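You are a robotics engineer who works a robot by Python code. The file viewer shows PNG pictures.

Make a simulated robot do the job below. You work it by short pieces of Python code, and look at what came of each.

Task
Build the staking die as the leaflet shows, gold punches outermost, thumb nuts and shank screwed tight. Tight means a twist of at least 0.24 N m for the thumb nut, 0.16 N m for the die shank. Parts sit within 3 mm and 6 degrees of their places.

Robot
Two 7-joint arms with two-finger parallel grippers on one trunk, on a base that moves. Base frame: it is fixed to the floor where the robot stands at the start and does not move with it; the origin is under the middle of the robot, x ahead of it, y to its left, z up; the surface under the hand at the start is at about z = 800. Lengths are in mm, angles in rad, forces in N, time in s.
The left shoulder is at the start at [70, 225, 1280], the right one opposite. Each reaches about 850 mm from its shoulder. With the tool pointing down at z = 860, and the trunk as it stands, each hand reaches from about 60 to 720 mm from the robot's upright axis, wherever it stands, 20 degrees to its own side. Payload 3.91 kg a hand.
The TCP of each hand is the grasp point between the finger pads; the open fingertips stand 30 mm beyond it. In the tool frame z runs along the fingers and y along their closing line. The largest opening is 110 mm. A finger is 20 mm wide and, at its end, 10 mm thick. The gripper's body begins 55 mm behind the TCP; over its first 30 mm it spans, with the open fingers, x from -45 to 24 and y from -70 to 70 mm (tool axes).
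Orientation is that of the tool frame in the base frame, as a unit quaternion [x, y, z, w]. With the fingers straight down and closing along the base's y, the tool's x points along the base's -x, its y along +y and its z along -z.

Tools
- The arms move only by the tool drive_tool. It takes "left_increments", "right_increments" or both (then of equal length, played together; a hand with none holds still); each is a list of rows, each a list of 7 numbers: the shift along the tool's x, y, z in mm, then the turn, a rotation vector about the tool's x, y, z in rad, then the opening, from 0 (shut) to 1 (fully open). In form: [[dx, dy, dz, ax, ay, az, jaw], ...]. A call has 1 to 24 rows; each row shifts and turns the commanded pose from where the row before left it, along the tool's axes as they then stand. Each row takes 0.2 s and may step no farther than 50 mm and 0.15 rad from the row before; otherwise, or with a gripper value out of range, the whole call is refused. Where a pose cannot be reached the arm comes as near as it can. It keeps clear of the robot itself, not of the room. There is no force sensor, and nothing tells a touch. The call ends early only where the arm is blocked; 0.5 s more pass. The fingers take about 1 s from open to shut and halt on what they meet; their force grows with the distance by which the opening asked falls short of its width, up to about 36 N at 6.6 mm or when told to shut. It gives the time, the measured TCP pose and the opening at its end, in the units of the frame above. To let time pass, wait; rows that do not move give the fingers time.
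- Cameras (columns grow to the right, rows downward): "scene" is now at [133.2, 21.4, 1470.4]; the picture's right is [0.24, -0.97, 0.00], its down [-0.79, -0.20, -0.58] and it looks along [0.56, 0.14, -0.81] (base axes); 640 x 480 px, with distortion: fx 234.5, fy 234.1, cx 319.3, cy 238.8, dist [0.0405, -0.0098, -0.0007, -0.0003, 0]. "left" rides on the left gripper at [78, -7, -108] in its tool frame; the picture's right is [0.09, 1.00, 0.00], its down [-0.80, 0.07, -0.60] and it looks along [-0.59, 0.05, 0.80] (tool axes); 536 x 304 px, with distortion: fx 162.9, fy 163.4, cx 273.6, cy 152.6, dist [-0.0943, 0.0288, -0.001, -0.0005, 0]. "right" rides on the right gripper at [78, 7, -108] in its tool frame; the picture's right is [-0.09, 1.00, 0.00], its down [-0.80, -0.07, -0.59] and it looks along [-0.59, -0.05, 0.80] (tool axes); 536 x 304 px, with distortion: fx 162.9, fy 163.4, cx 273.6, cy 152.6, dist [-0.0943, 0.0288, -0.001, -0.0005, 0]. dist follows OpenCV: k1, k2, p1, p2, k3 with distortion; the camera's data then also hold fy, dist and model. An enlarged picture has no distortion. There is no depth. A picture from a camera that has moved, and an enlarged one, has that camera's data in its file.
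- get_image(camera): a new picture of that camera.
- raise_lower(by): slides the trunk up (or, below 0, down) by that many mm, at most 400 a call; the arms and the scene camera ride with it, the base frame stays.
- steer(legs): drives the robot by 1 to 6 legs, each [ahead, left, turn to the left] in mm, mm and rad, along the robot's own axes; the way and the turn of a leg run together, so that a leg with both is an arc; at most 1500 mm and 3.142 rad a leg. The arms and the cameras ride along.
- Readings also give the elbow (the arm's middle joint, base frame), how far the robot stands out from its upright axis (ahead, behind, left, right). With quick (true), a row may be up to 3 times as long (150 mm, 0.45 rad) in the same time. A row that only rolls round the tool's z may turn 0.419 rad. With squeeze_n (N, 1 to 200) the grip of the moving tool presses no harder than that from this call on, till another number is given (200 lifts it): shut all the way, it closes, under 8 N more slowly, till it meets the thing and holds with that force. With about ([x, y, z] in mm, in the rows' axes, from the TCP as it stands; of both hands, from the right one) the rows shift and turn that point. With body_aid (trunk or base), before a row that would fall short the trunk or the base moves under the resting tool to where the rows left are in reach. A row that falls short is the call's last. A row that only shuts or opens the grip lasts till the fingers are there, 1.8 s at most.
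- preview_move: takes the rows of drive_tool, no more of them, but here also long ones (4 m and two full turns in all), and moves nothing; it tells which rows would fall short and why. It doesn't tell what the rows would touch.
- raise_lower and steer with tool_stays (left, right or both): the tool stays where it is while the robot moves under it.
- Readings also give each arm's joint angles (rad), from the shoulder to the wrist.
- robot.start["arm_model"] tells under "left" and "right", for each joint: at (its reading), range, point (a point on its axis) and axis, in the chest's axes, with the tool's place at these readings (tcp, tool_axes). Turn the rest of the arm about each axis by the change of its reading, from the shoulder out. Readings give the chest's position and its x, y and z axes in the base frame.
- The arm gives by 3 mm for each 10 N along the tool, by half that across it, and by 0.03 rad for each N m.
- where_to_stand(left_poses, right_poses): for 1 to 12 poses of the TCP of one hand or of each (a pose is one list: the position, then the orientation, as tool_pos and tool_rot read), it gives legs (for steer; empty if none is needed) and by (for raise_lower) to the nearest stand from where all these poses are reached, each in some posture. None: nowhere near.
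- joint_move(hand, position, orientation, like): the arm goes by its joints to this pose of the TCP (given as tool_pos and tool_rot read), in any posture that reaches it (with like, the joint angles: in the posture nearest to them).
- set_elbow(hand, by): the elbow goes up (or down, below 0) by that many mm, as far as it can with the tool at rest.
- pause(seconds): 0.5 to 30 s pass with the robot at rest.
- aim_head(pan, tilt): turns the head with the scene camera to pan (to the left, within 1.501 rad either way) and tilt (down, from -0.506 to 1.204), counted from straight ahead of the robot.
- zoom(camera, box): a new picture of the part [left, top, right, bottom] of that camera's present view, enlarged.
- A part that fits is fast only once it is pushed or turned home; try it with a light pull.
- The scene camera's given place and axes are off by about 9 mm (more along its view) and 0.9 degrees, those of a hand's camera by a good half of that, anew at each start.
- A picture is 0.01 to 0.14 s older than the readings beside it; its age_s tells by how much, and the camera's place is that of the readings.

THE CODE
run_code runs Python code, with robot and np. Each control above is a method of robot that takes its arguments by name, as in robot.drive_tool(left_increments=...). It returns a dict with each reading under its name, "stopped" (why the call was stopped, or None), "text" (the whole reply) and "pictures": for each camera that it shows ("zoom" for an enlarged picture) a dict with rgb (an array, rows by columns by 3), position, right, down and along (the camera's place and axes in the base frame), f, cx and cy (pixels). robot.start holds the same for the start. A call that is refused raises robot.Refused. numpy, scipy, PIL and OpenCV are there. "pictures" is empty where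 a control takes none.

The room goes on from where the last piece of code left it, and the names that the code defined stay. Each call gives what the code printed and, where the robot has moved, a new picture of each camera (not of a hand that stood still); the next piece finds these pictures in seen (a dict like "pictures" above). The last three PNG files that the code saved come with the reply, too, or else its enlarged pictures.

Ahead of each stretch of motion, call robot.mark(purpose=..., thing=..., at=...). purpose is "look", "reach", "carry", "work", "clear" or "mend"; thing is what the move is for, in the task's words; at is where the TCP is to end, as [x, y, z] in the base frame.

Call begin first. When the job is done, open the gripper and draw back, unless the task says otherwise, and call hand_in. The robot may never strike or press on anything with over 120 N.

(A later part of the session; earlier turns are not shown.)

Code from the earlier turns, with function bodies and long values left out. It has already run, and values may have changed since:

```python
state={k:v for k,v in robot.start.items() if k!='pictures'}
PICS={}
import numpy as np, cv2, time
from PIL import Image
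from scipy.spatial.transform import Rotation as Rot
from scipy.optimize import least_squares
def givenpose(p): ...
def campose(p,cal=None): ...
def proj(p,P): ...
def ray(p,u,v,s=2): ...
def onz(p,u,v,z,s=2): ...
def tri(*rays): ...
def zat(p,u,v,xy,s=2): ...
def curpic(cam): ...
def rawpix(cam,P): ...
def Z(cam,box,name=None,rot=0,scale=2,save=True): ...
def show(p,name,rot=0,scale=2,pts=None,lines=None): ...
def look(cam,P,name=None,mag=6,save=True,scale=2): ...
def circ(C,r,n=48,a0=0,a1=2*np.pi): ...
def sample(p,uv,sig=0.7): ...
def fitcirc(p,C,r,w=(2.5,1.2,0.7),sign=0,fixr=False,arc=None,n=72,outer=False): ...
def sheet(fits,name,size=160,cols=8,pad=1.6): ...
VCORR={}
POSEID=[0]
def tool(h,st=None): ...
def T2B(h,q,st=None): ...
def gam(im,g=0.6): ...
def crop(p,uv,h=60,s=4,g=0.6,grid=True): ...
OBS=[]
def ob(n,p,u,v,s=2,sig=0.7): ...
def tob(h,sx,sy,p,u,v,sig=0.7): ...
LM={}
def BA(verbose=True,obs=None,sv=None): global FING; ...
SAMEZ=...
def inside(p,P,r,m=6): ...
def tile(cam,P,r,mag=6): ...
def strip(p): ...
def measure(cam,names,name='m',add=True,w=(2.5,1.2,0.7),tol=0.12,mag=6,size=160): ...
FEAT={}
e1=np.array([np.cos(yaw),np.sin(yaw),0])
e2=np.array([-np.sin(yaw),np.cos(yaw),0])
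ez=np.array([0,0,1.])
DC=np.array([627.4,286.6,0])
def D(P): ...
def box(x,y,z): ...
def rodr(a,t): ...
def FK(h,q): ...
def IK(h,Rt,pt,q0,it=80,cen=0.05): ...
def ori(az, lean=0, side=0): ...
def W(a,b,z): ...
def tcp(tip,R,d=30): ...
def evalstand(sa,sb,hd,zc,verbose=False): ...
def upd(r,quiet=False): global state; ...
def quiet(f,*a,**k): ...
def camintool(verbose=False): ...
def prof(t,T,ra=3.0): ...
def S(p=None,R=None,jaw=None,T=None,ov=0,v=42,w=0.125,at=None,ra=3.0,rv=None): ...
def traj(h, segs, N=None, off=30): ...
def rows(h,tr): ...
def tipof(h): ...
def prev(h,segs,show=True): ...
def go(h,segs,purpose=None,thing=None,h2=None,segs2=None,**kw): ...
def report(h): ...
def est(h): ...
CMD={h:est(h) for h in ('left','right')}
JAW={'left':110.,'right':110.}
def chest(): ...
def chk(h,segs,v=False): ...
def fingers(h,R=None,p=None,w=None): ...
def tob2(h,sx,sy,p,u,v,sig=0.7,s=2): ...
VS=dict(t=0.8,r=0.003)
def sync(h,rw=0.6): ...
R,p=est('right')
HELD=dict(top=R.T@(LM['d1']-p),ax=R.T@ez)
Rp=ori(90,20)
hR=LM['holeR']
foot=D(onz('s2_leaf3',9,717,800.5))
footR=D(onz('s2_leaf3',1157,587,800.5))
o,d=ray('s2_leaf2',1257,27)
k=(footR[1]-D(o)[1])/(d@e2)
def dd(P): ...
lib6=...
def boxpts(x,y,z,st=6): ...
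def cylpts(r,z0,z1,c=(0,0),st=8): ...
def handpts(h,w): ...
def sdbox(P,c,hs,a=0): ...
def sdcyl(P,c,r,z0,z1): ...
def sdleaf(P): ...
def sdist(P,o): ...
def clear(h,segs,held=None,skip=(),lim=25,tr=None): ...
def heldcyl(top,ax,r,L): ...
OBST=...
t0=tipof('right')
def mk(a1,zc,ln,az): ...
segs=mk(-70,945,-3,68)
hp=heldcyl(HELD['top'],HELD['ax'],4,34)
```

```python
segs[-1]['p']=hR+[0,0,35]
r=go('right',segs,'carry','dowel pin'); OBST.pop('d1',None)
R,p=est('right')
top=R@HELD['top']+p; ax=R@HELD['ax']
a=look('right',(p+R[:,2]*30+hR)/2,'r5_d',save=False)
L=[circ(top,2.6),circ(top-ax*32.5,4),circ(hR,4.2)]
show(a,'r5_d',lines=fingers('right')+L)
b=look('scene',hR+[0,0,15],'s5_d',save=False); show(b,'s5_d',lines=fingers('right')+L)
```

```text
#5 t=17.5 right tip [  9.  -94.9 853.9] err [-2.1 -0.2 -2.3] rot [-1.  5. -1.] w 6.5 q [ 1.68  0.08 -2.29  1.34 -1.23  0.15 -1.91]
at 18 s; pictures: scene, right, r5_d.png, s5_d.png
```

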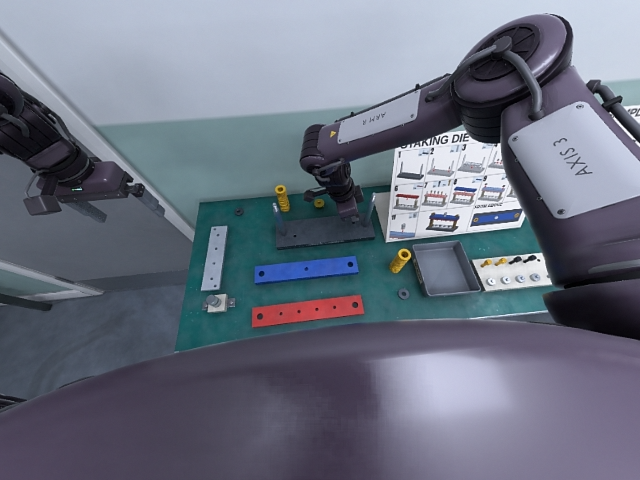

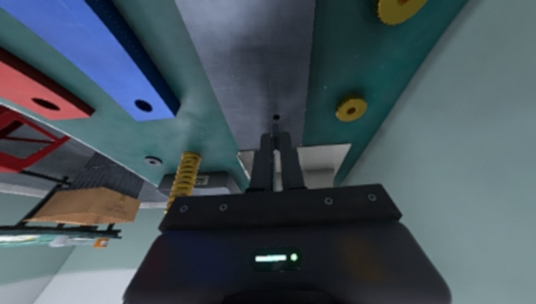

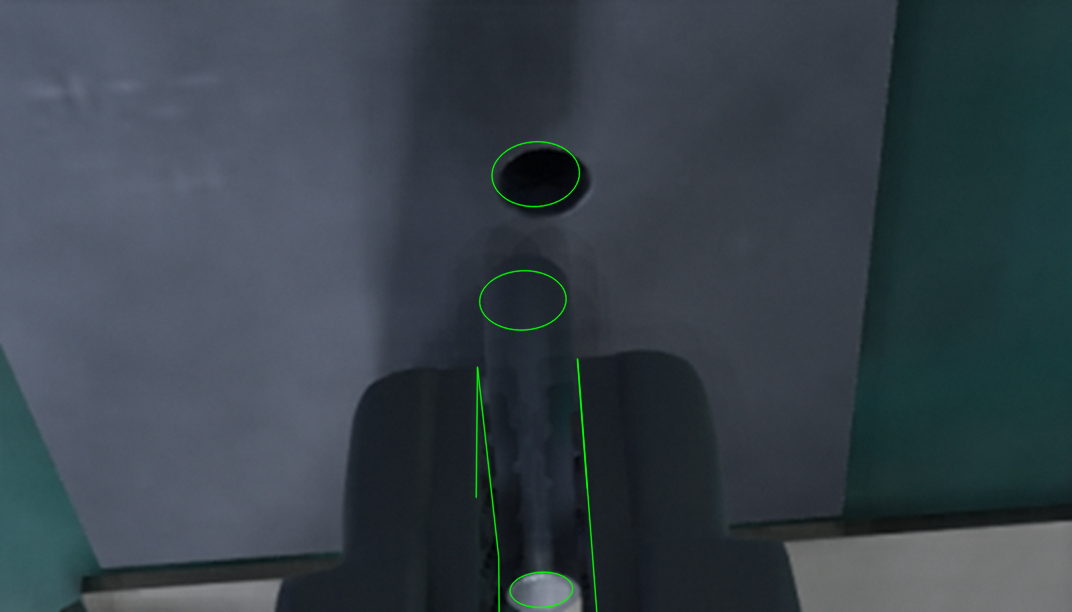

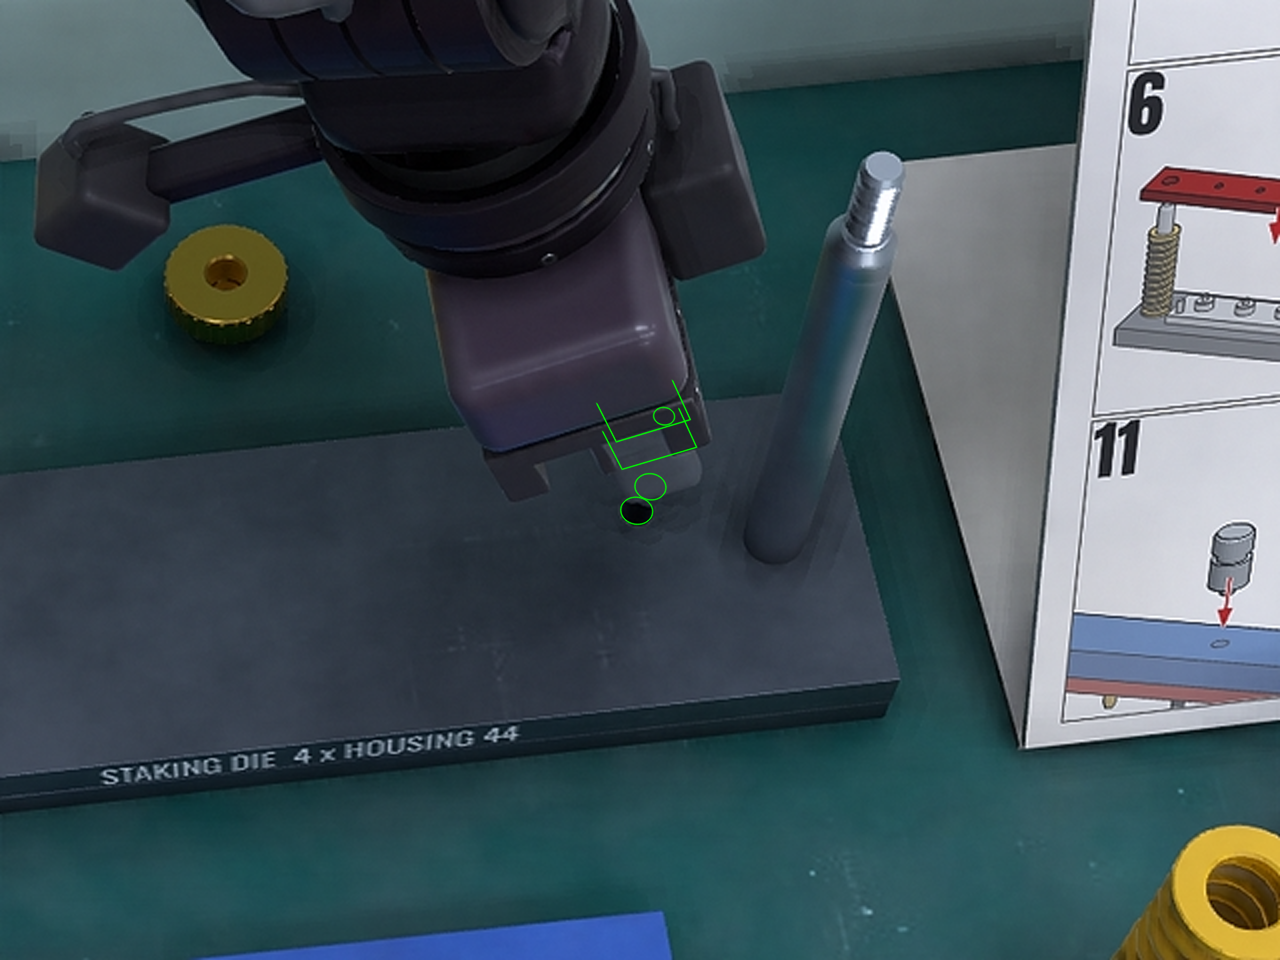

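```python
FEAT['blueL']['r']=FEAT['blueR']['r']=8.42; FEAT['blueC']['r']=5.5; FEAT['holeL']['r']=FEAT['holeR']['r']=4.27
LM['n1']=onz('s5_d',226,271,813); FEAT['n1']=dict(r=5.4,outer=True); FEAT['n2']=dict(r=5.4,outer=True)
F=measure('right',['holeR','blueR','redR','r4','r3','blueC'],'m1')
F=measure('scene',['holeL','blueR','blueL','redR','redL','gd','gd2'],None)
BA(1)
R,p=est('right'); print(D(p+R[:,2]*30),D(tipof('right')),'rot err',(Rot.from_matrix(R@CMD['right'][0].T).as_rotvec()*1000))
top=R@HELD['top']+p; ax=R@HELD['ax']; hR=LM['holeR']
print('bottom',D(top-ax*34),'hole',D(hR),'ax',ax*1000)
def enh(p,uv,h=100,s=3,lines=None,lo=1,hi=99):
    if isinstance(p,str): p=PICS[p]
    u0=int(round(uv[0]))-h; v0=int(round(uv[1]))-h
    im=cv2.warpAffine(p['rgb'],np.array([[s,0,-s*u0],[0,s,-s*v0]],float),(2*h*s,2*h*s),flags=cv2.INTER_CUBIC,borderMode=cv2.BORDER_REPLICATE).astype(float)
    a,b=np.percentile(im,[lo,hi]); im=np.ascontiguousarray((255*np.clip((im-a)/(b-a),0,1)**0.8).astype(np.uint8))
    for L in lines or []:
        for q in (proj(p,L)-[u0,v0])*s: cv2.circle(im,tuple(np.round(q*16).astype(int).tolist()),14,(0,255,0),-1,cv2.LINE_AA,4)
    cv2.putText(im,'%d,%d x%d'%(u0,v0,s),(2,14),0,0.5,(255,255,0),1)
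    return im
a=look('right',top-ax*25,'r5_e',save=False)
L=[circ(top,2.6,16),circ(top-ax*32.5,4,24),circ(hR,4.2,24),circ(top-ax*1.5,4,24)]
uv=proj(a,top-ax*25)
Image.fromarray(np.hstack([enh(a,uv,140,3),enh(a,uv,140,3,L)])[:,:]).save('f.png')
```

```text
r holeR   [653.96 193.68 821.19] d [ 0.93 -1.08] r 4.40 med 0.04 
r blueR   [510.59 206.22 821.21] d [-0.4  -1.04] r 8.64 med 0.09 BAD
r redR    [397.24 194.43 811.23] d [-1.11 -1.35] r 8.44 med 0.12 BAD
s holeL   [598.44 376.38 821.19] d [-0.28 -0.04] r 4.36 med 0.08 
s blueR   [510.73 207.19 821.21] d [-0.26 -0.07] r 8.45 med 0.06 
s blueL   [473.67 460.34 821.24] d [-0.28 -0.01] r 8.43 med 0.06 
s redR    [398.1  195.69 811.23] d [-0.24 -0.09] r 8.29 med 0.04 
s redL    [358.7  448.57 811.23] d [-0.32 -0.06] r 8.29 med 0.03 
s gd      [437.45 589.26 809.3 ] d [-0.26  0.01] r 4.23 med 0.05 
s gd2     [621.01 636.21 809.32] d [-0.35 -0.17] r 4.24 med 0.08 
cost 53.9 n 195 FING [ 9.73  0.95 29.99]
scene [-6.42 -3.01  2.36] [ 0.73 -1.29  0.05] sd [0.8  0.88 0.76] [0.11 0.1  0.1 ]
left [-1.81 -0.24 -7.94] [-0.22  0.05 -0.55] sd [0.38 0.43 0.35] [0.13 0.11 0.06]
right [-3.68 -5.82 -8.21] [0.46 0.23 0.31] sd [0.3  0.37 0.36] [0.11 0.1  0.05]
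('right', 4) [-0.27  0.73  0.27] [ 0.46 -1.94 -0.21] rms 0.67 9
('right', 5) [-0.45  0.27 -0.32] [ 1.1   0.94 -0.76] rms 0.01 1
('scene', 5) [-0.01 -0.05 -0.13] [ 0.18 -0.37 -0.02] rms 0.05 7
outl []
[  9.4  -95.19 854.66] [ 11.27 -94.67 856.19] rot err [-1.89  7.55  1.1 ]
bottom [  8.8  -95.84 833.8 ] hole [ 11.43 -94.78 821.33] ax [ 12.21   7.85 999.89]
at 18 s; pictures: m1.png, f.png
```

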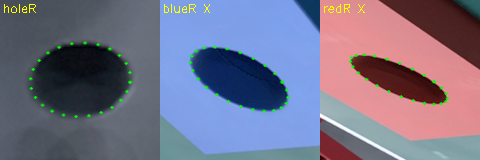

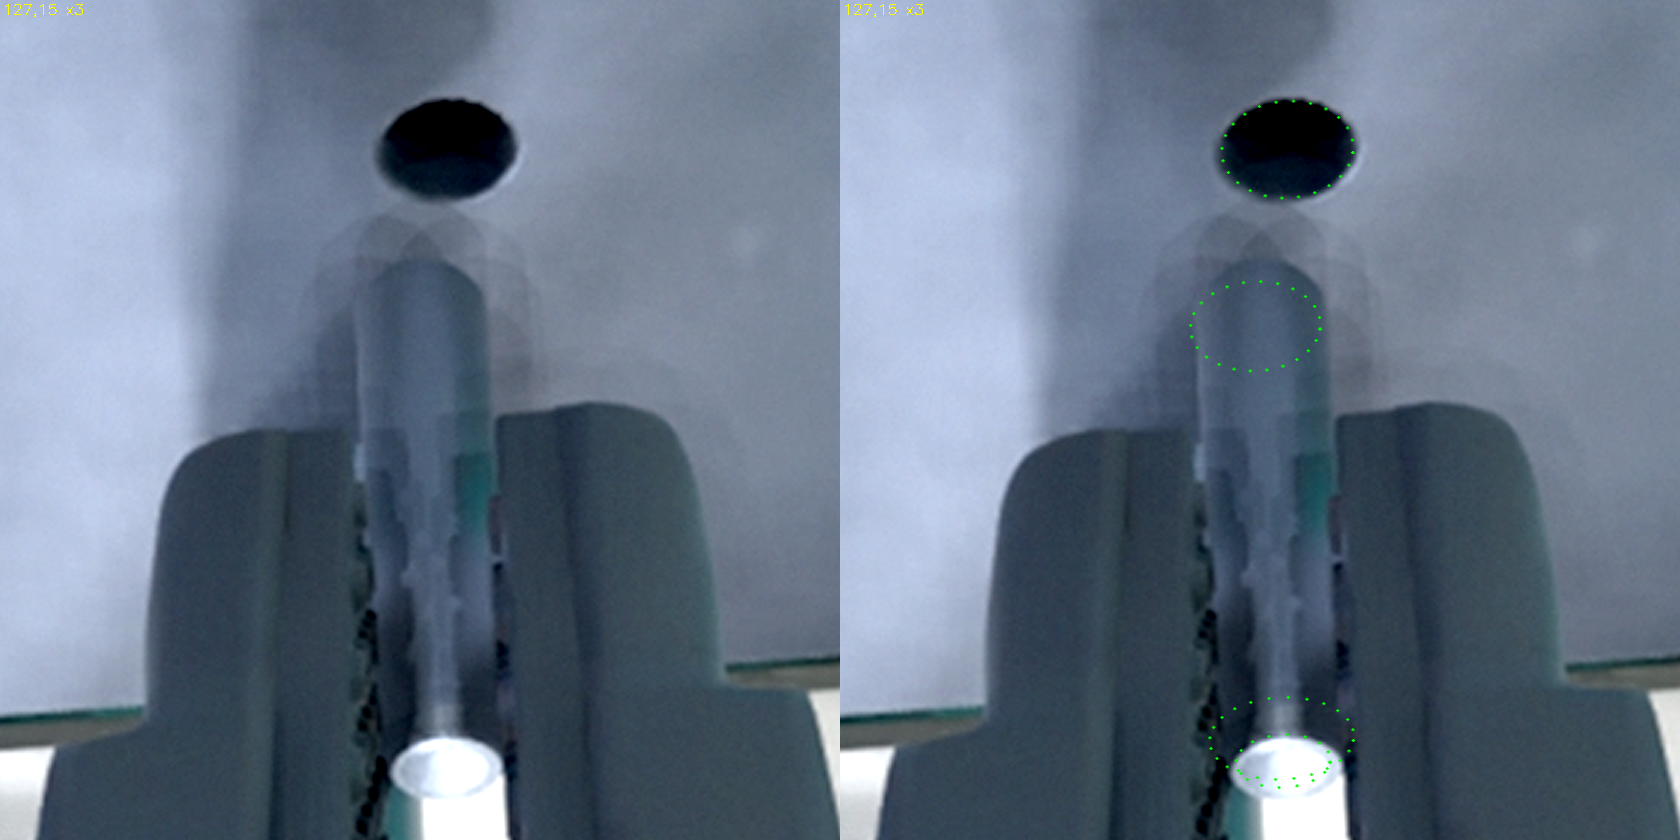

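```python
s=open('lib3.py').read().replace("ok=f['med']<max(tol*0.6,0.3*mmpx) and abs(f['r']-ft['r'])<max(0.3,0.7*mmpx)","ok=f['med']<max(tol,0.45*mmpx) and abs(f['r']-ft['r'])<max(0.35,0.9*mmpx)")
open('lib3.py','w').write(s); exec(s)
F=measure('right',['blueR','redR'],None)
LM['n1']=tri(ray('s5_d',226,271),ray('s0_base',740,408))[0]; print(LM['n1'],D(LM['n1']))
LM['n2']=onz('s0_base',1055,440,LM['n1'][2])
a=look('right',LM['n2'],'r5_n2',save=False); b=look('right',LM['n1'],'r5_n1',save=False); c=look('right',LM['w1'],'r5_w1',save=False)
Image.fromarray(np.vstack([np.hstack([enh(p_,proj(p_,LM[n]),h_,s_,[circ(LM[n],5.4,16),circ(LM[n],15,24)]) for p_,n,h_,s_ in ((a,'n2',100,3),(b,'n1',150,2))]),np.hstack([enh(p_,proj(p_,LM[n]),50,6,[circ(LM[n],5.4,16),circ(LM[n],15,24)]) for p_,n in ((PICS['s5_d'],'n1'),(c,'w1'))])])).save('f.png')
```

```text
r blueR   [510.29 207.1  821.32] d [-0.86 -0.11] r 8.62 med 0.08 
r redR    [396.78 195.15 811.32] d [-1.74 -0.59] r 8.44 med 0.13 
[732.15 306.81 815.4 ] [106.61   3.94 815.4 ]
at 18 s; pictures: f.png
```

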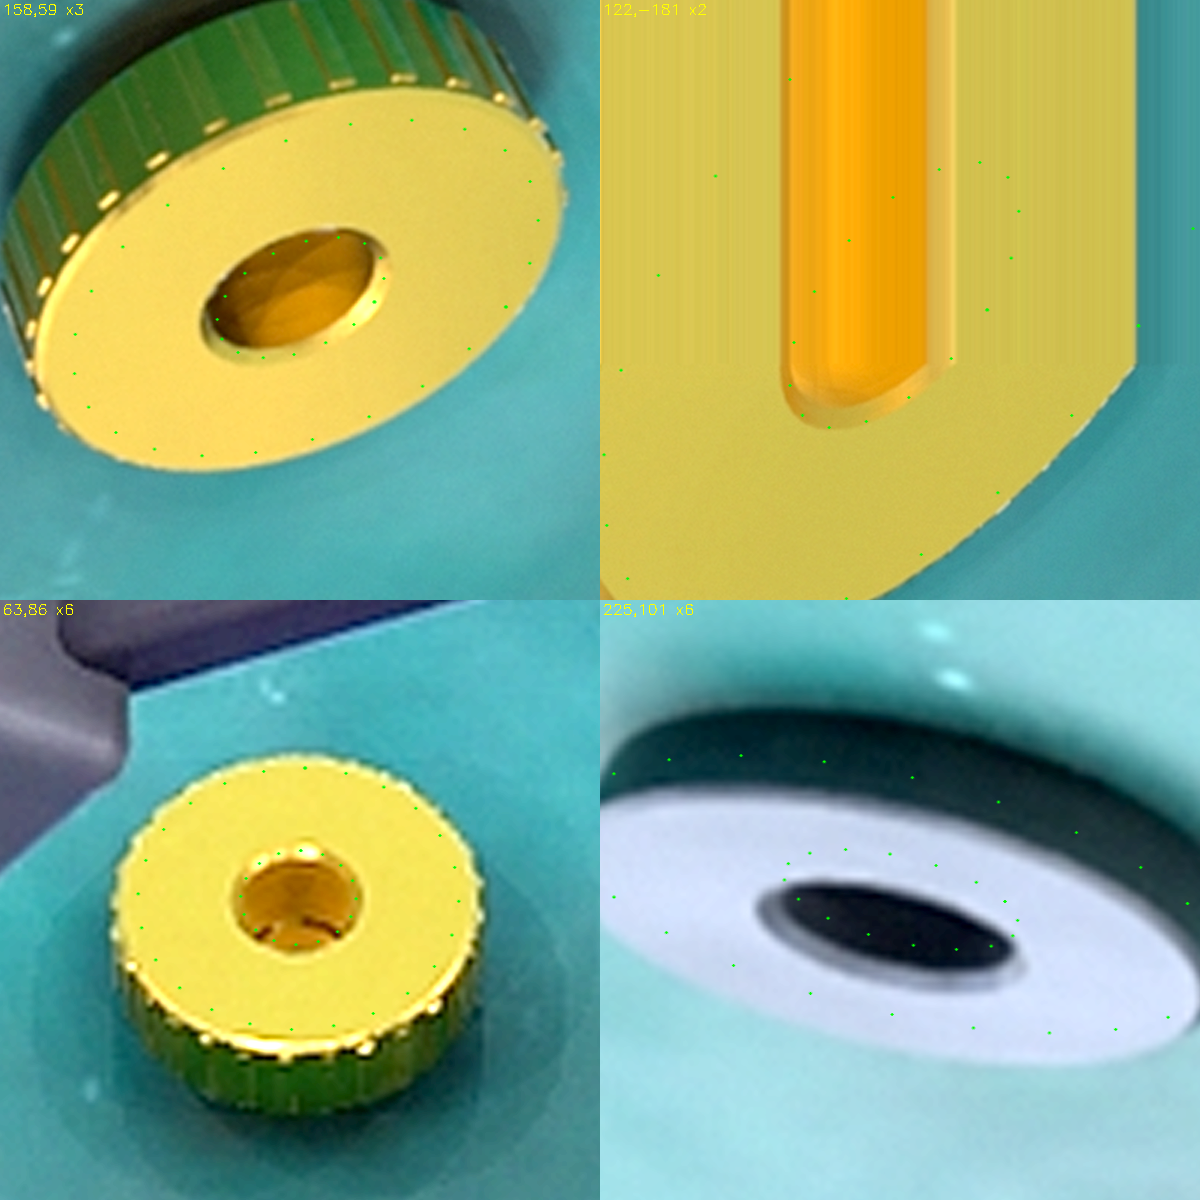

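```python
FEAT['n1']=dict(r=6.2,outer=True,w=(1.2,0.8,0.6),sig=0.5); FEAT['n2']=dict(FEAT['n1']); FEAT['w1']=dict(r=6.1,outer=True,w=(1.2,0.8,0.6),sig=0.5); FEAT['w2']=dict(FEAT['w1'])
LM['w1']=tri(ray('s0_spr',462,704),ray('r5_w1',225+(892-600)/6,101+(935-600)/6,1))[0]; print(LM['w1'])
LM['w2']=onz('s0_left',951,70,LM['w1'][2])
Fs=[]
def addfit(n,p):
    p=PICS[p] if isinstance(p,str) else p; ft=FEAT[n]
    f=fitcirc(p,LM[n],ft['r'],w=ft.get('w',(2.5,1.2,0.7)),outer=ft.get('outer',False),sign=ft.get('sign',0),fixr=True); f['name']=n; Fs.append(f)
    print(n,p['view'],(f['C']-LM[n])[:2],round(f['med'],2))
    OBS[:]=[o for o in OBS if not(o['n']==n and o['p']['view']==p['view'])]
    OBS.append(dict(n=n,p=strip(p),uv=f['uv'],sig=ft.get('sig',0.3)))
for n,p_ in [('n1','s0_base'),('n1','s5_d'),('n2','s0_base'),('n2','r5_n2'),('w1','s0_spr'),('w1','r5_w1')]: addfit(n,p_)
addfit('w1',look('scene',LM['w1']))
SAMEZ.append(['n1','n2'])
sheet(Fs,'m1')
BA(1)
R,p=est('right'); print(D(p+R[:,2]*30),D(tipof('right')),'rot err',(Rot.from_matrix(R@CMD['right'][0].T).as_rotvec()*1000))
HELD['top'][1]=0; HELD['ax'][1]=0
top=R@HELD['top']+p; ax=R@HELD['ax']; hR=LM['holeR']
print('bottom',D(top-ax*35),'hole',D(hR),'ax',D(DC+ax*1000))
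a=PICS['r5_e']; L=[circ(top,2.6,16),circ(top-ax*34,4,24),circ(hR,4.2,24),circ(top-ax*1.5,4,24)]
b=PICS['s5_d']
Image.fromarray(np.hstack([enh(a,proj(a,top-ax*25),140,3,L),enh(b,proj(b,hR)-[0,15],42,10,L[1:3]+[np.linspace(f[1],f[2],10) for f in fingers('right',w=6.5+19)[1:]])])).save('f.png')
```

```text
[435.26  59.84 805.66]
n1 ('scene', 0) [-0.   -0.08] 0.21
n1 ('scene', 5) [-0.2   0.11] 0.12
n2 ('scene', 0) [-0.53 -0.14] 0.17
n2 ('right', 5) [-0.34 -0.01] 0.06
w1 ('scene', 0) [0.24 0.14] 0.12
w1 ('right', 5) [-0.26 -0.29] 0.16
w1 ('scene', 5) [0.37 0.38] 0.15
cost 55.9 n 204 FING [ 9.73  0.94 30.  ]
scene [-6.46 -3.04  2.28] [ 0.73 -1.3   0.05] sd [0.79 0.85 0.75] [0.11 0.1  0.1 ]
left [-1.78 -0.24 -7.93] [-0.22  0.04 -0.55] sd [0.37 0.43 0.35] [0.13 0.11 0.06]
right [-3.65 -5.81 -8.17] [0.47 0.22 0.32] sd [0.27 0.35 0.36] [0.1  0.09 0.05]
('right', 4) [-0.25  0.87  0.31] [ 0.45 -1.89 -0.16] rms 0.67 9
('right', 5) [-0.32 -0.3  -0.84] [ 1.56  0.01 -1.96] rms 0.09 5
('scene', 5) [-0.06 -0.04 -0.11] [ 0.17 -0.39 -0.04] rms 0.07 9
outl []
[  9.39 -95.73 854.09] [ 11.27 -94.67 856.19] rot err [-1.42  6.62 -0.1 ]
bottom [  9.25 -96.37 832.22] hole [ 11.45 -94.65 821.43] ax [  6.76   5.55 999.95]
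at 18 s; pictures: m1.png, f.png
```

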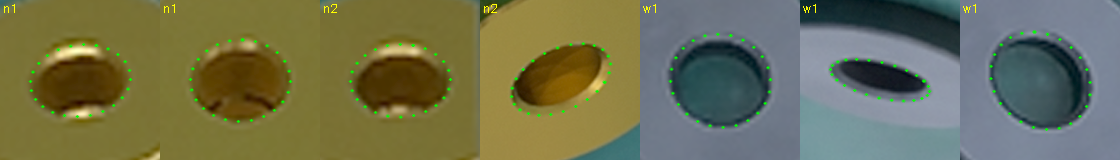

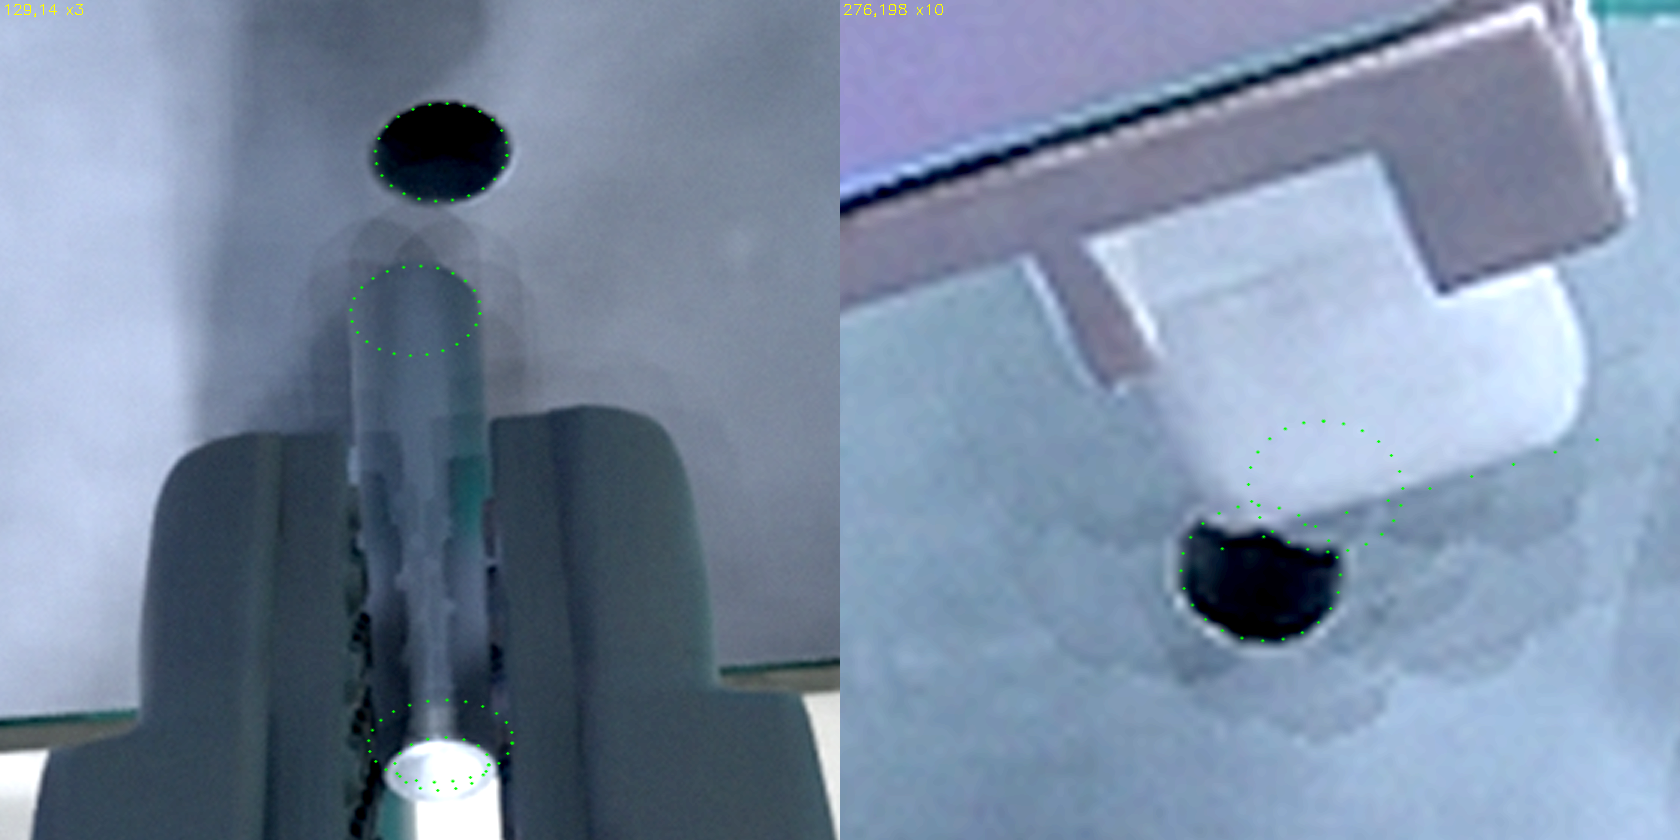

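```python
def upright(h,ax_tool):
    R,p=CMD[h]; a=R@ax_tool; a/=np.linalg.norm(a); v=np.cross(a,ez)
    return Rot.from_rotvec(v).as_matrix()@R
def tipfor(R,q_tool,P): return np.asarray(P,float)-R@(np.asarray(q_tool,float)-[0,0,30])
sync('right',1.0)
HELD['ax']/=np.linalg.norm(HELD['ax']); HELD['bot']=HELD['top']-36*HELD['ax']+[0,0.15,0]
Ru=upright('right',HELD['ax'])
r=go('right',[S(p=tipfor(Ru,HELD['bot'],hR+[0,0,3]),R=Ru,T=3),S(p=tipfor(Ru,HELD['bot'],hR+[0,0,-6]),T=4,ra=1)],'carry','dowel pin')
def view(h,name,P=None,L=None,hh=140,s=3):
    R,p=est(h)
    P=p+R[:,2]*25 if P is None else P
    a=look(h,P,name,save=False); show(a,name,lines=L); return a
R,p=est('right'); top=R@HELD['top']+p
a=view('right','r6_d',L=[circ(top,2.6),circ(hR,4.2)])
```

```text
#6 t=19.3 right tip [ 12.3 -94.7 839.1] err [ 1.1 -0.6  0.8] rot [-1.  4. -0.] w 6.5 q [ 1.64  0.06 -2.3   1.29 -1.21  0.14 -1.92]
at 19 s; pictures: scene, right, r6_d.png
```

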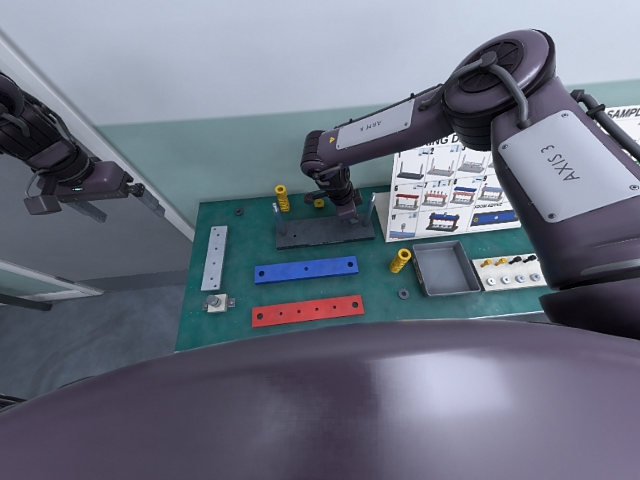

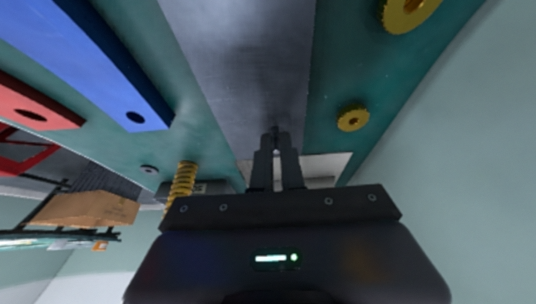

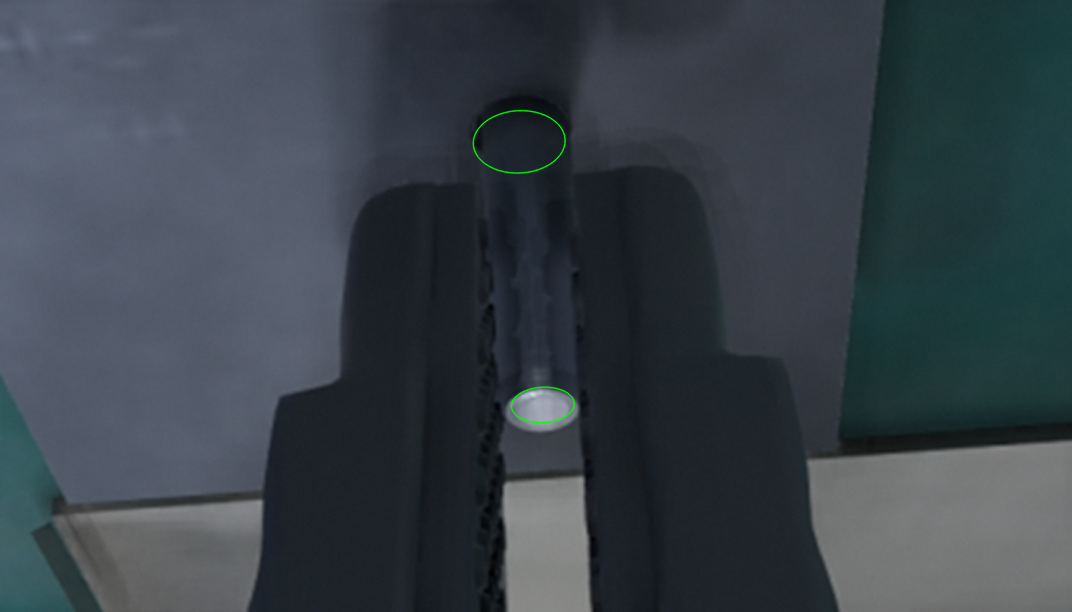

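```python
def loc(h,names,full=False,name=None):
    F=quiet(measure,h,names,name)
    ok=[f for f in F if f['ok']]
    if full: quiet(BA)
    else: pnp(h)
    R,p=est(h); Rc,pc=CMD[h]
    print('loc',[f['n'] for f in ok],'bad',[f['n'] for f in F if not f['ok']],'tip',D(p+R[:,2]*30),'vs cmd',D(p+R[:,2]*30)-D(tipof(h)),'rot',(Rot.from_matrix(R@Rc.T).as_rotvec()*1000).round(1))
    return R,p
def pnp(cam):
    v=(cam,POSEID[0]); O=[o for o in OBS if o['p']['view']==v and o['n'] in LM]
    if not O: return
    def fun(x):
        VCORR[v]=x
        return np.r_[np.concatenate([(proj(o['p'],LM[o['n']])-o['uv'])/np.hypot(o['sig'],0.08*o['p']['f']/np.linalg.norm(LM[o['n']]-o['p']['position'])) for o in O]),x[:3]/VS['t'],x[3:]/VS['r']]
    s=least_squares(fun,np.zeros(6),x_scale=[1,1,1,.003,.003,.003],loss='soft_l1',f_scale=2); VCORR[v]=s.x
    print('pnp',cam,s.x[:3],s.x[3:]*1000,'cost',round(s.cost,1),len(O))
R,p=loc('right',['blueR','redR','n2','w1'])
print(D(R@HELD['bot']+p))
r=go('right',[S(p=tipof('right')-[0,0,12],T=4,ra=1)],'work','dowel pin')
R,p=loc('right',['blueR','redR','n2','w1'])
top=R@HELD['top']+p; print(D(top))
a=view('right','r7_d',L=[circ(top,2.6),circ(hR,4.2)])
```

```text
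pnp right [ 0.18 -0.64  0.38] [-2.44  2.45 -0.04] cost 1.2 3
loc ['blueR', 'redR', 'n2'] bad ['w1'] tip [ 12.07 -94.81 838.3 ] vs cmd [ 0.76 -0.68 -0.01] rot [-4.7  5.7 -2.6]
[ 12.07 -95.42 815.42]
#7 t=20.3 right tip [ 12.  -93.3 832.2] err [0.7 1.1 5.9] rot [-8. -1. -1.] w 6.5 q [ 1.62  0.05 -2.31  1.26 -1.2   0.14 -1.92]
pnp right [ 0.84 -1.31 -0.14] [-0.89  0.7  -1.28] cost 2.0 4
loc ['blueR', 'redR', 'n2', 'w1'] bad [] tip [ 12.01 -94.23 831.35] vs cmd [ 0.7  -0.11  5.05] rot [-7.3  0.3 -3.2]
[ 12.02 -94.66 844.48]
at 20 s; pictures: scene, right, r7_d.png
```

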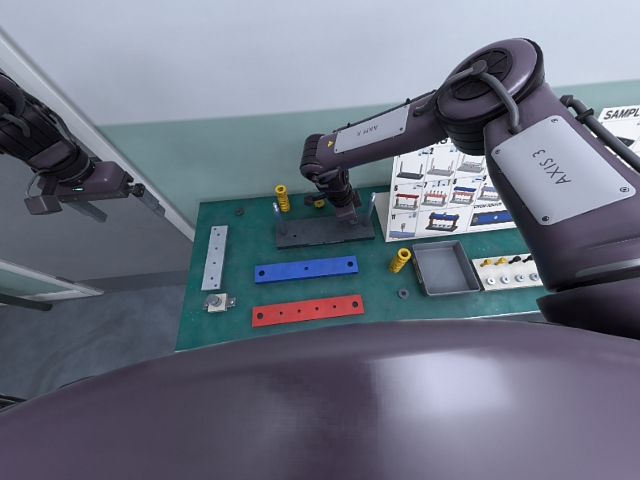

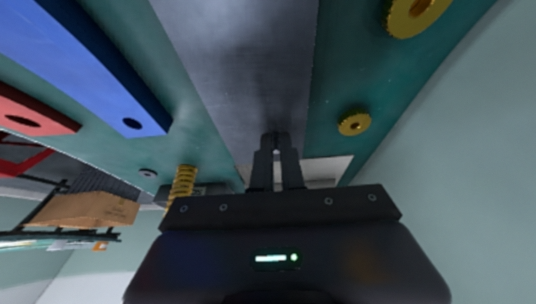

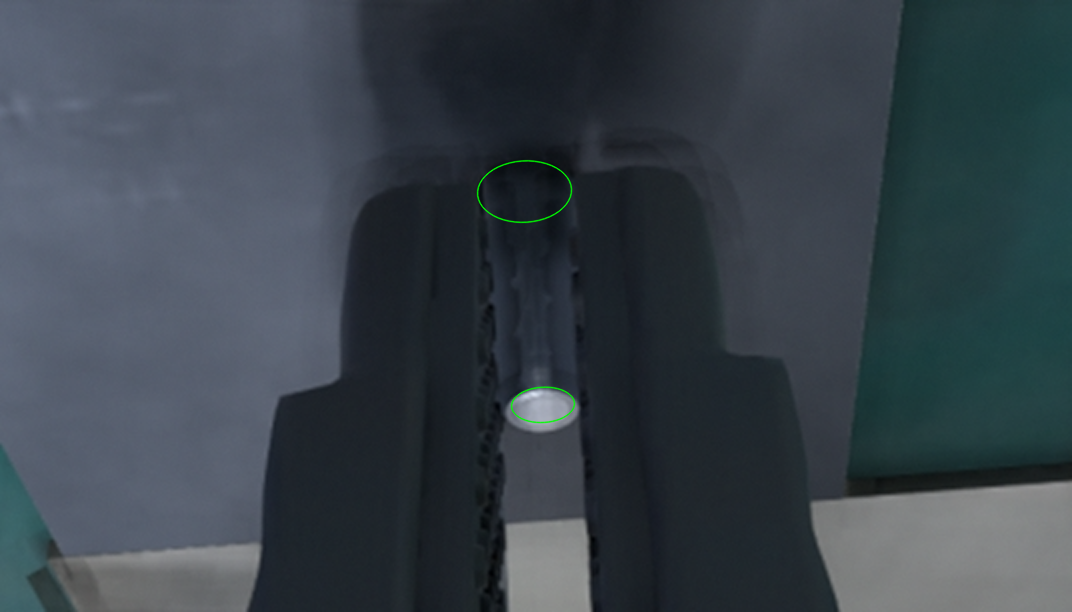

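```python
OBST['dowR']=('c',D(hR)[:2],4,820,844.5)
LM.pop('d1'); OBS[:]=[dict(o,n='d1_old') if o['n']=='d1' else o for o in OBS]; SAMEZ[5]=['d1_old','d2']
Rb,pb=chest()
for az in (-20,-45,-60,-90):
    R=ori(az,20); p=tcp(LM['d2']+[0,0,-12],R)
    q,err,mg,P=IK('right',Rb.T@R,Rb.T@(p-pb),[1.6,0.9,-2.1,1.5,-1.0,0.2,-1],it=100); print(az,q,round(err,1),round(mg,2))
t0=tipof('right'); d0=D(t0)
segs=[S(p=t0+[0,0,5],T=1),S(jaw=26,T=1),S(p=t0+[0,0,45],T=4,ra=2),S(p=W(d0[0],d0[1]+14,t0[2]+115),at=4,T=6),S(p=W(-85,d0[1]+14,t0[2]+115),at=5,T=6),S(R=ori(55,5),at=6,T=7,ra=2)]
clear('right',segs); prev('right',segs)
```

```text
-20 [ 1.37  1.25 -2.12  0.88 -1.3   0.41 -1.6 ] 0.0 0.16
-45 [ 1.33  1.24 -2.16  0.77 -1.27  0.63 -1.26] 0.0 0.2
-60 [ 1.31  1.28 -2.13  0.76 -1.23  0.7  -1.03] 0.0 0.23
-90 [ 1.15  1.44 -1.89  0.89 -1.11  0.7  -0.51] 0.0 0.35
clearance [(-0.9, 'finger', 'dowR', 1), (3.2, 'finger', 'base', 1), (12.7, 'body', 'postR', 4), (17.0, 'finger', 'postR', 4), (23.2, 'finger', 'table', 1)]
13 rows, max step 33.0 0.132
[[11, -94, 831], [11, -94, 831], [11, -94, 836], [11, -94, 851], [11, -93, 870], [6, -91, 887], [-10, -87, 906], [-37, -83, 926], [-64, -81, 937], [-80, -80, 941], [-85, -80, 941], [-85, -80, 941], [-85, -80, 941]]
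every row is in reach
at 20 s; pictures: scene
```

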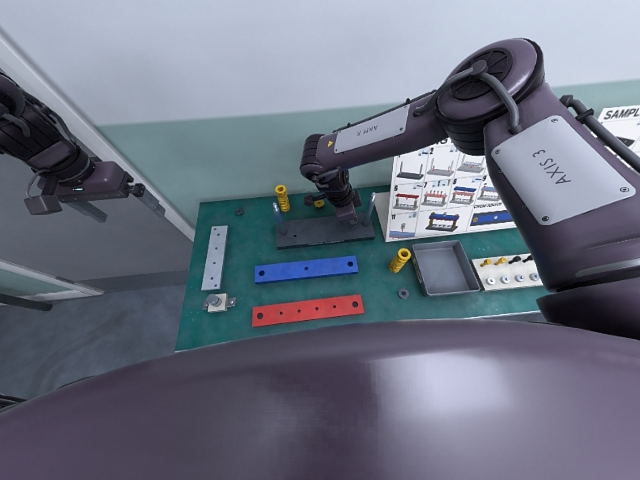

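```python
def ok(h,segs):
    t=robot.preview_move(**{h+'_increments':rows(h,traj(h,segs))})['text']
    if 'every row' not in t: print(t); raise RuntimeError('reach')
    return segs
segs=[S(p=t0+[0,0,5],T=1),S(jaw=26,T=1),S(p=t0+[0,0,45],T=4,ra=2),S(p=W(d0[0],d0[1]+14,t0[2]+115),at=4,T=6),S(p=W(-85,d0[1]+14,t0[2]+115),at=5,T=6),S(R=ori(60,8),at=6,T=5,ra=1)]
r=go('right',ok('right',segs),'clear','dowel pin')
t0=tipof('right'); d2=LM['d2']; Rk=ori(-60,20)
segs=[S(R=ori(0,0),T=9,ra=1.5),S(R=Rk,at=7.5,T=11,ra=1.5),S(p=W(-85,D(d2)[1],t0[2]),at=0,T=17),S(p=np.r_[d2[:2],t0[2]],at=10,T=9),S(p=d2+[0,0,20],at=13,T=8)]
chk('right',segs); clear('right',segs); prev('right',segs)
b=look('scene',hR+[0,0,15],'s8_d',save=False); show(b,'s8_d',lines=[circ(hR+[0,0,23],2.6)])
```

```text
#8 t=23.4 right tip [-84.7 -79.4 940. ] err [ 0.2  0.9 -1.3] rot [-4. -4.  1.] w 25.7 q [ 1.87  0.44 -2.08  1.9  -1.26  0.18 -1.21]
[0.29, 0.31, 0.3, 0.27, 0.24, 0.2, 0.17, 0.14, 0.11, 0.08, 0.05, 0.02, -9.29, -22.29, -21.99, -13.89, -2.08, 0.03, 0.08, 0.11, 0.11] [ 1.47  1.35 -2.15  0.83 -1.35  0.61 -1.08]
clearance [(20.4, 'finger', 'd2', 21)]
21 rows, max step 43.6 0.141
[[-85, -86, 941], [-85, -104, 941], [-85, -135, 941], [-85, -171, 941], [-85, -207, 941], [-85, -243, 941], [-85, -280, 941], [-85, -316, 941], [-85, -352, 941], [-85, -388, 941], [-89, -425, 941], [-100, -461, 941], [-119, -497, 941], [-142, -533, 939], [-165, -564, 930], [-188, -582, 917], [-208, -588, 900], [-219, -588, 884], [-223, -588, 870], [-223, -588, 862], [-223, -588, 859]]
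every row is in reach
at 23 s; pictures: scene, right, s8_d.png
```

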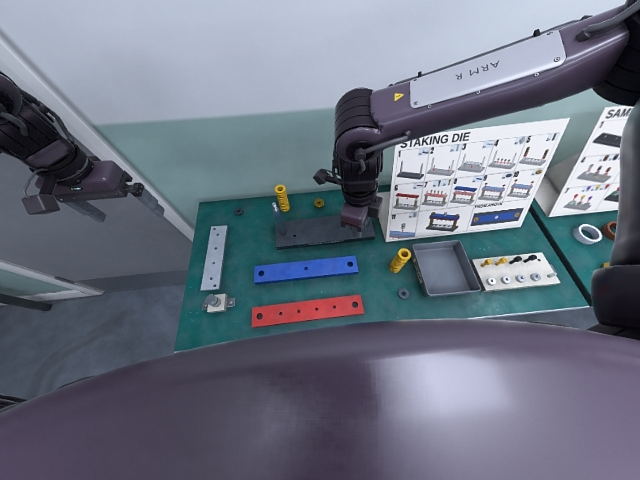

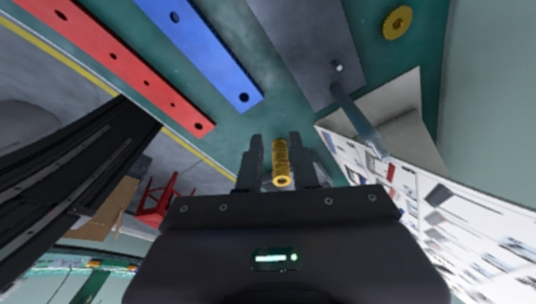

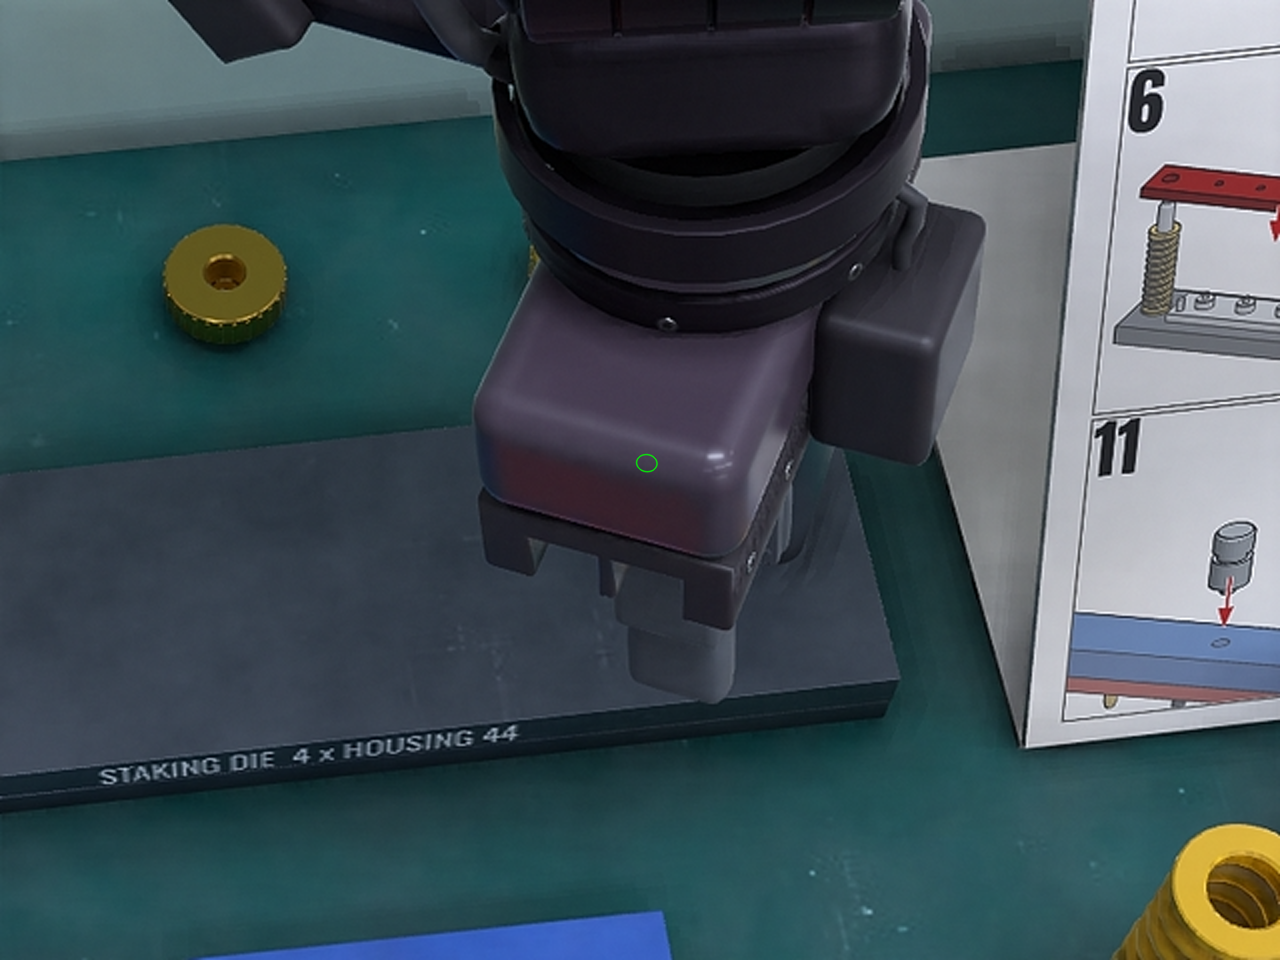

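```python
F=quiet(measure,'right',['blueR','blueC','redR','r4','r3','r2','n2','spr1'],'m1'); print([(f['n'],f['ok']) for f in F])
F=quiet(measure,'scene',['holeL','blueR','blueL','redR','redL','gd','gd2','n1'],None)
BA(1)
a=look('right',hR+[0,0,15],'r8_d',save=False)
pt=tri(ray('s5_d',883,165),ray('s0_base',1117,293))[0]; print(D(pt)); LM['ptR']=pt
b=look('right',pt-[0,0,12],'r8_p',mag=4,save=False)
Image.fromarray(np.hstack([enh(a,proj(a,hR+[0,0,15]),100,3,[circ(hR+[0,0,23],2.6,12),circ(hR,4.2,16)]),enh(b,proj(b,pt-[0,0,12]),100,3,[circ(pt,4,12)])])).save('f.png')
```

```text
[('blueR', np.True_), ('blueC', np.True_), ('redR', np.True_), ('r4', np.True_), ('r3', np.True_), ('r2', np.True_), ('n2', np.True_), ('spr1', np.True_)]
cost 60.7 n 227 FING [ 9.73  0.94 30.02]
scene [-6.64 -2.73  2.26] [ 0.73 -1.31  0.03] sd [0.74 0.79 0.71] [0.1  0.09 0.09]
left [-1.72 -0.28 -7.91] [-0.23  0.02 -0.55] sd [0.37 0.43 0.35] [0.13 0.11 0.06]
right [-3.55 -5.8  -8.15] [0.48 0.19 0.3 ] sd [0.22 0.31 0.35] [0.08 0.07 0.05]
('right', 7) [ 0.52 -0.95 -0.18] [-0.26  0.2  -0.37] rms 0.05 4
('right', 8) [ 0.92 -0.13  0.42] [ 0.37 -1.61 -0.67] rms 0.06 8
('scene', 8) [-0.07 -0.08 -0.03] [-0.   -0.26 -0.09] rms 0.07 8
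outl []
[  -0.69 -128.53  975.43]
at 23 s; pictures: m1.png, f.png
```

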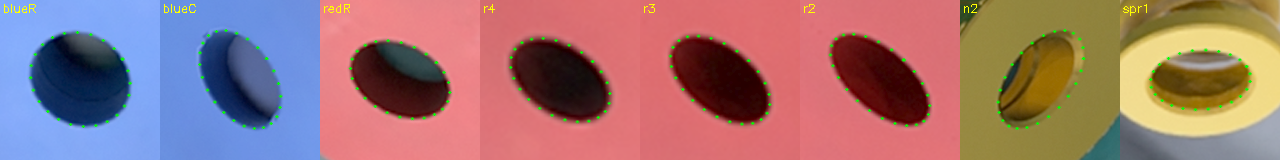

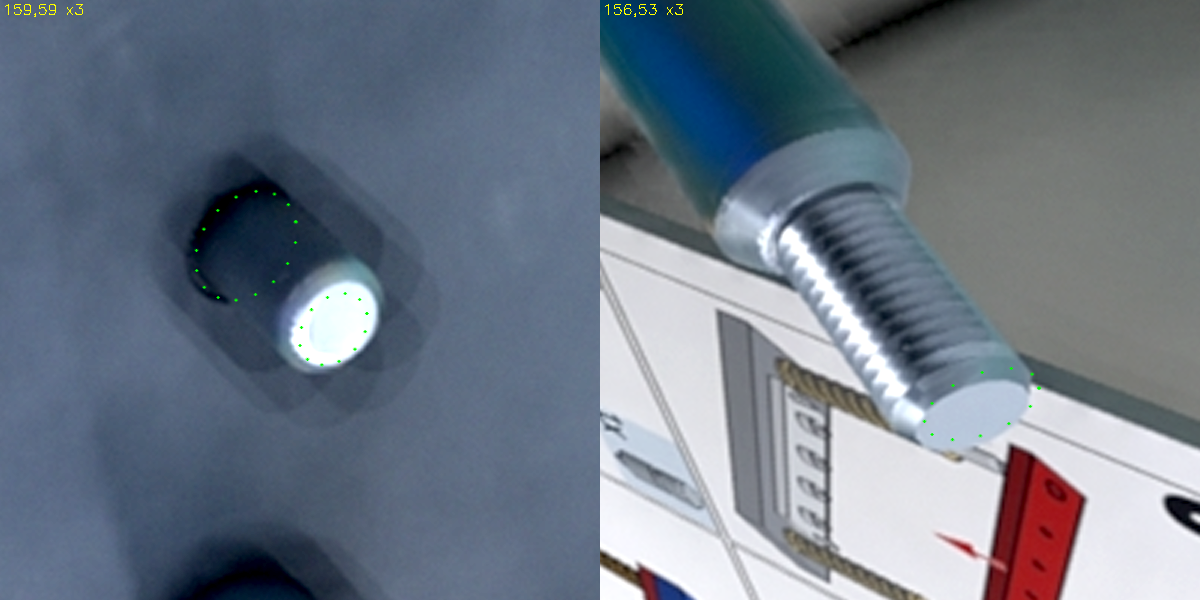

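```python
ob('ptR','r8_p',156+375/3,53+412/3,s=1,sig=0.7); ob('ptR','s5_d',883,165); ob('ptR','s0_base',1117,293)
OBS[:]=[o for o in OBS if not(o['n']=='spr1' and o['p']['view']==('right',8))]
quiet(BA); sync('right'); print(D(LM['ptR']))
t0=tipof('right'); d2=LM['d2']; Rk=ori(-62,20)
segs=[S(R=ori(0,0),T=9,ra=1.5),S(R=ori(-62,0),at=7.5,T=10,ra=1.5),S(R=Rk,at=14,T=7),S(p=W(-85,D(d2)[1],t0[2]),at=0,T=16),S(p=np.r_[d2[:2],t0[2]],at=10,T=10),S(p=np.r_[d2[:2],890],at=9,T=7),S(p=d2+[0,0,20],at=14,T=7)]
chk('right',segs); clear('right',segs)
r=go('right',ok('right',segs),'reach','dowel pin')
R,p=est('right')
a=look('right',(p+R[:,2]*30+d2)/2,'r9_d',save=False)
show(a,'r9_d',lines=fingers('right')+[circ(d2,2.6),circ(d2-[0,0,22],4.2)])
c=look('right',LM['a3']*0.5+LM['p3']*0.5,'r9_r',mag=4)
```

```text
[  -1.3  -128.41  975.98]
[0.29, 0.31, 0.29, 0.26, 0.23, 0.19, 0.16, 0.13, 0.11, 0.1, 0.1, 0.12, 0.15, 0.19, 0.2, 0.2, 0.17, 0.13, 0.1, 0.09, 0.1] [ 1.42  1.36 -2.08  0.82 -1.37  0.6  -1.07]
clearance [(20.2, 'finger', 'd2', 21)]
#9 t=28.4 right tip [-222.8 -589.1  862. ] err [-0.  -1.6  3.2] rot [ 0. -5. -0.] w 25.7 q [ 1.62  1.38 -2.32  0.9  -1.3   0.64 -1.01]
at 28 s; pictures: scene, right, r9_d.png, r9_r.png
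```

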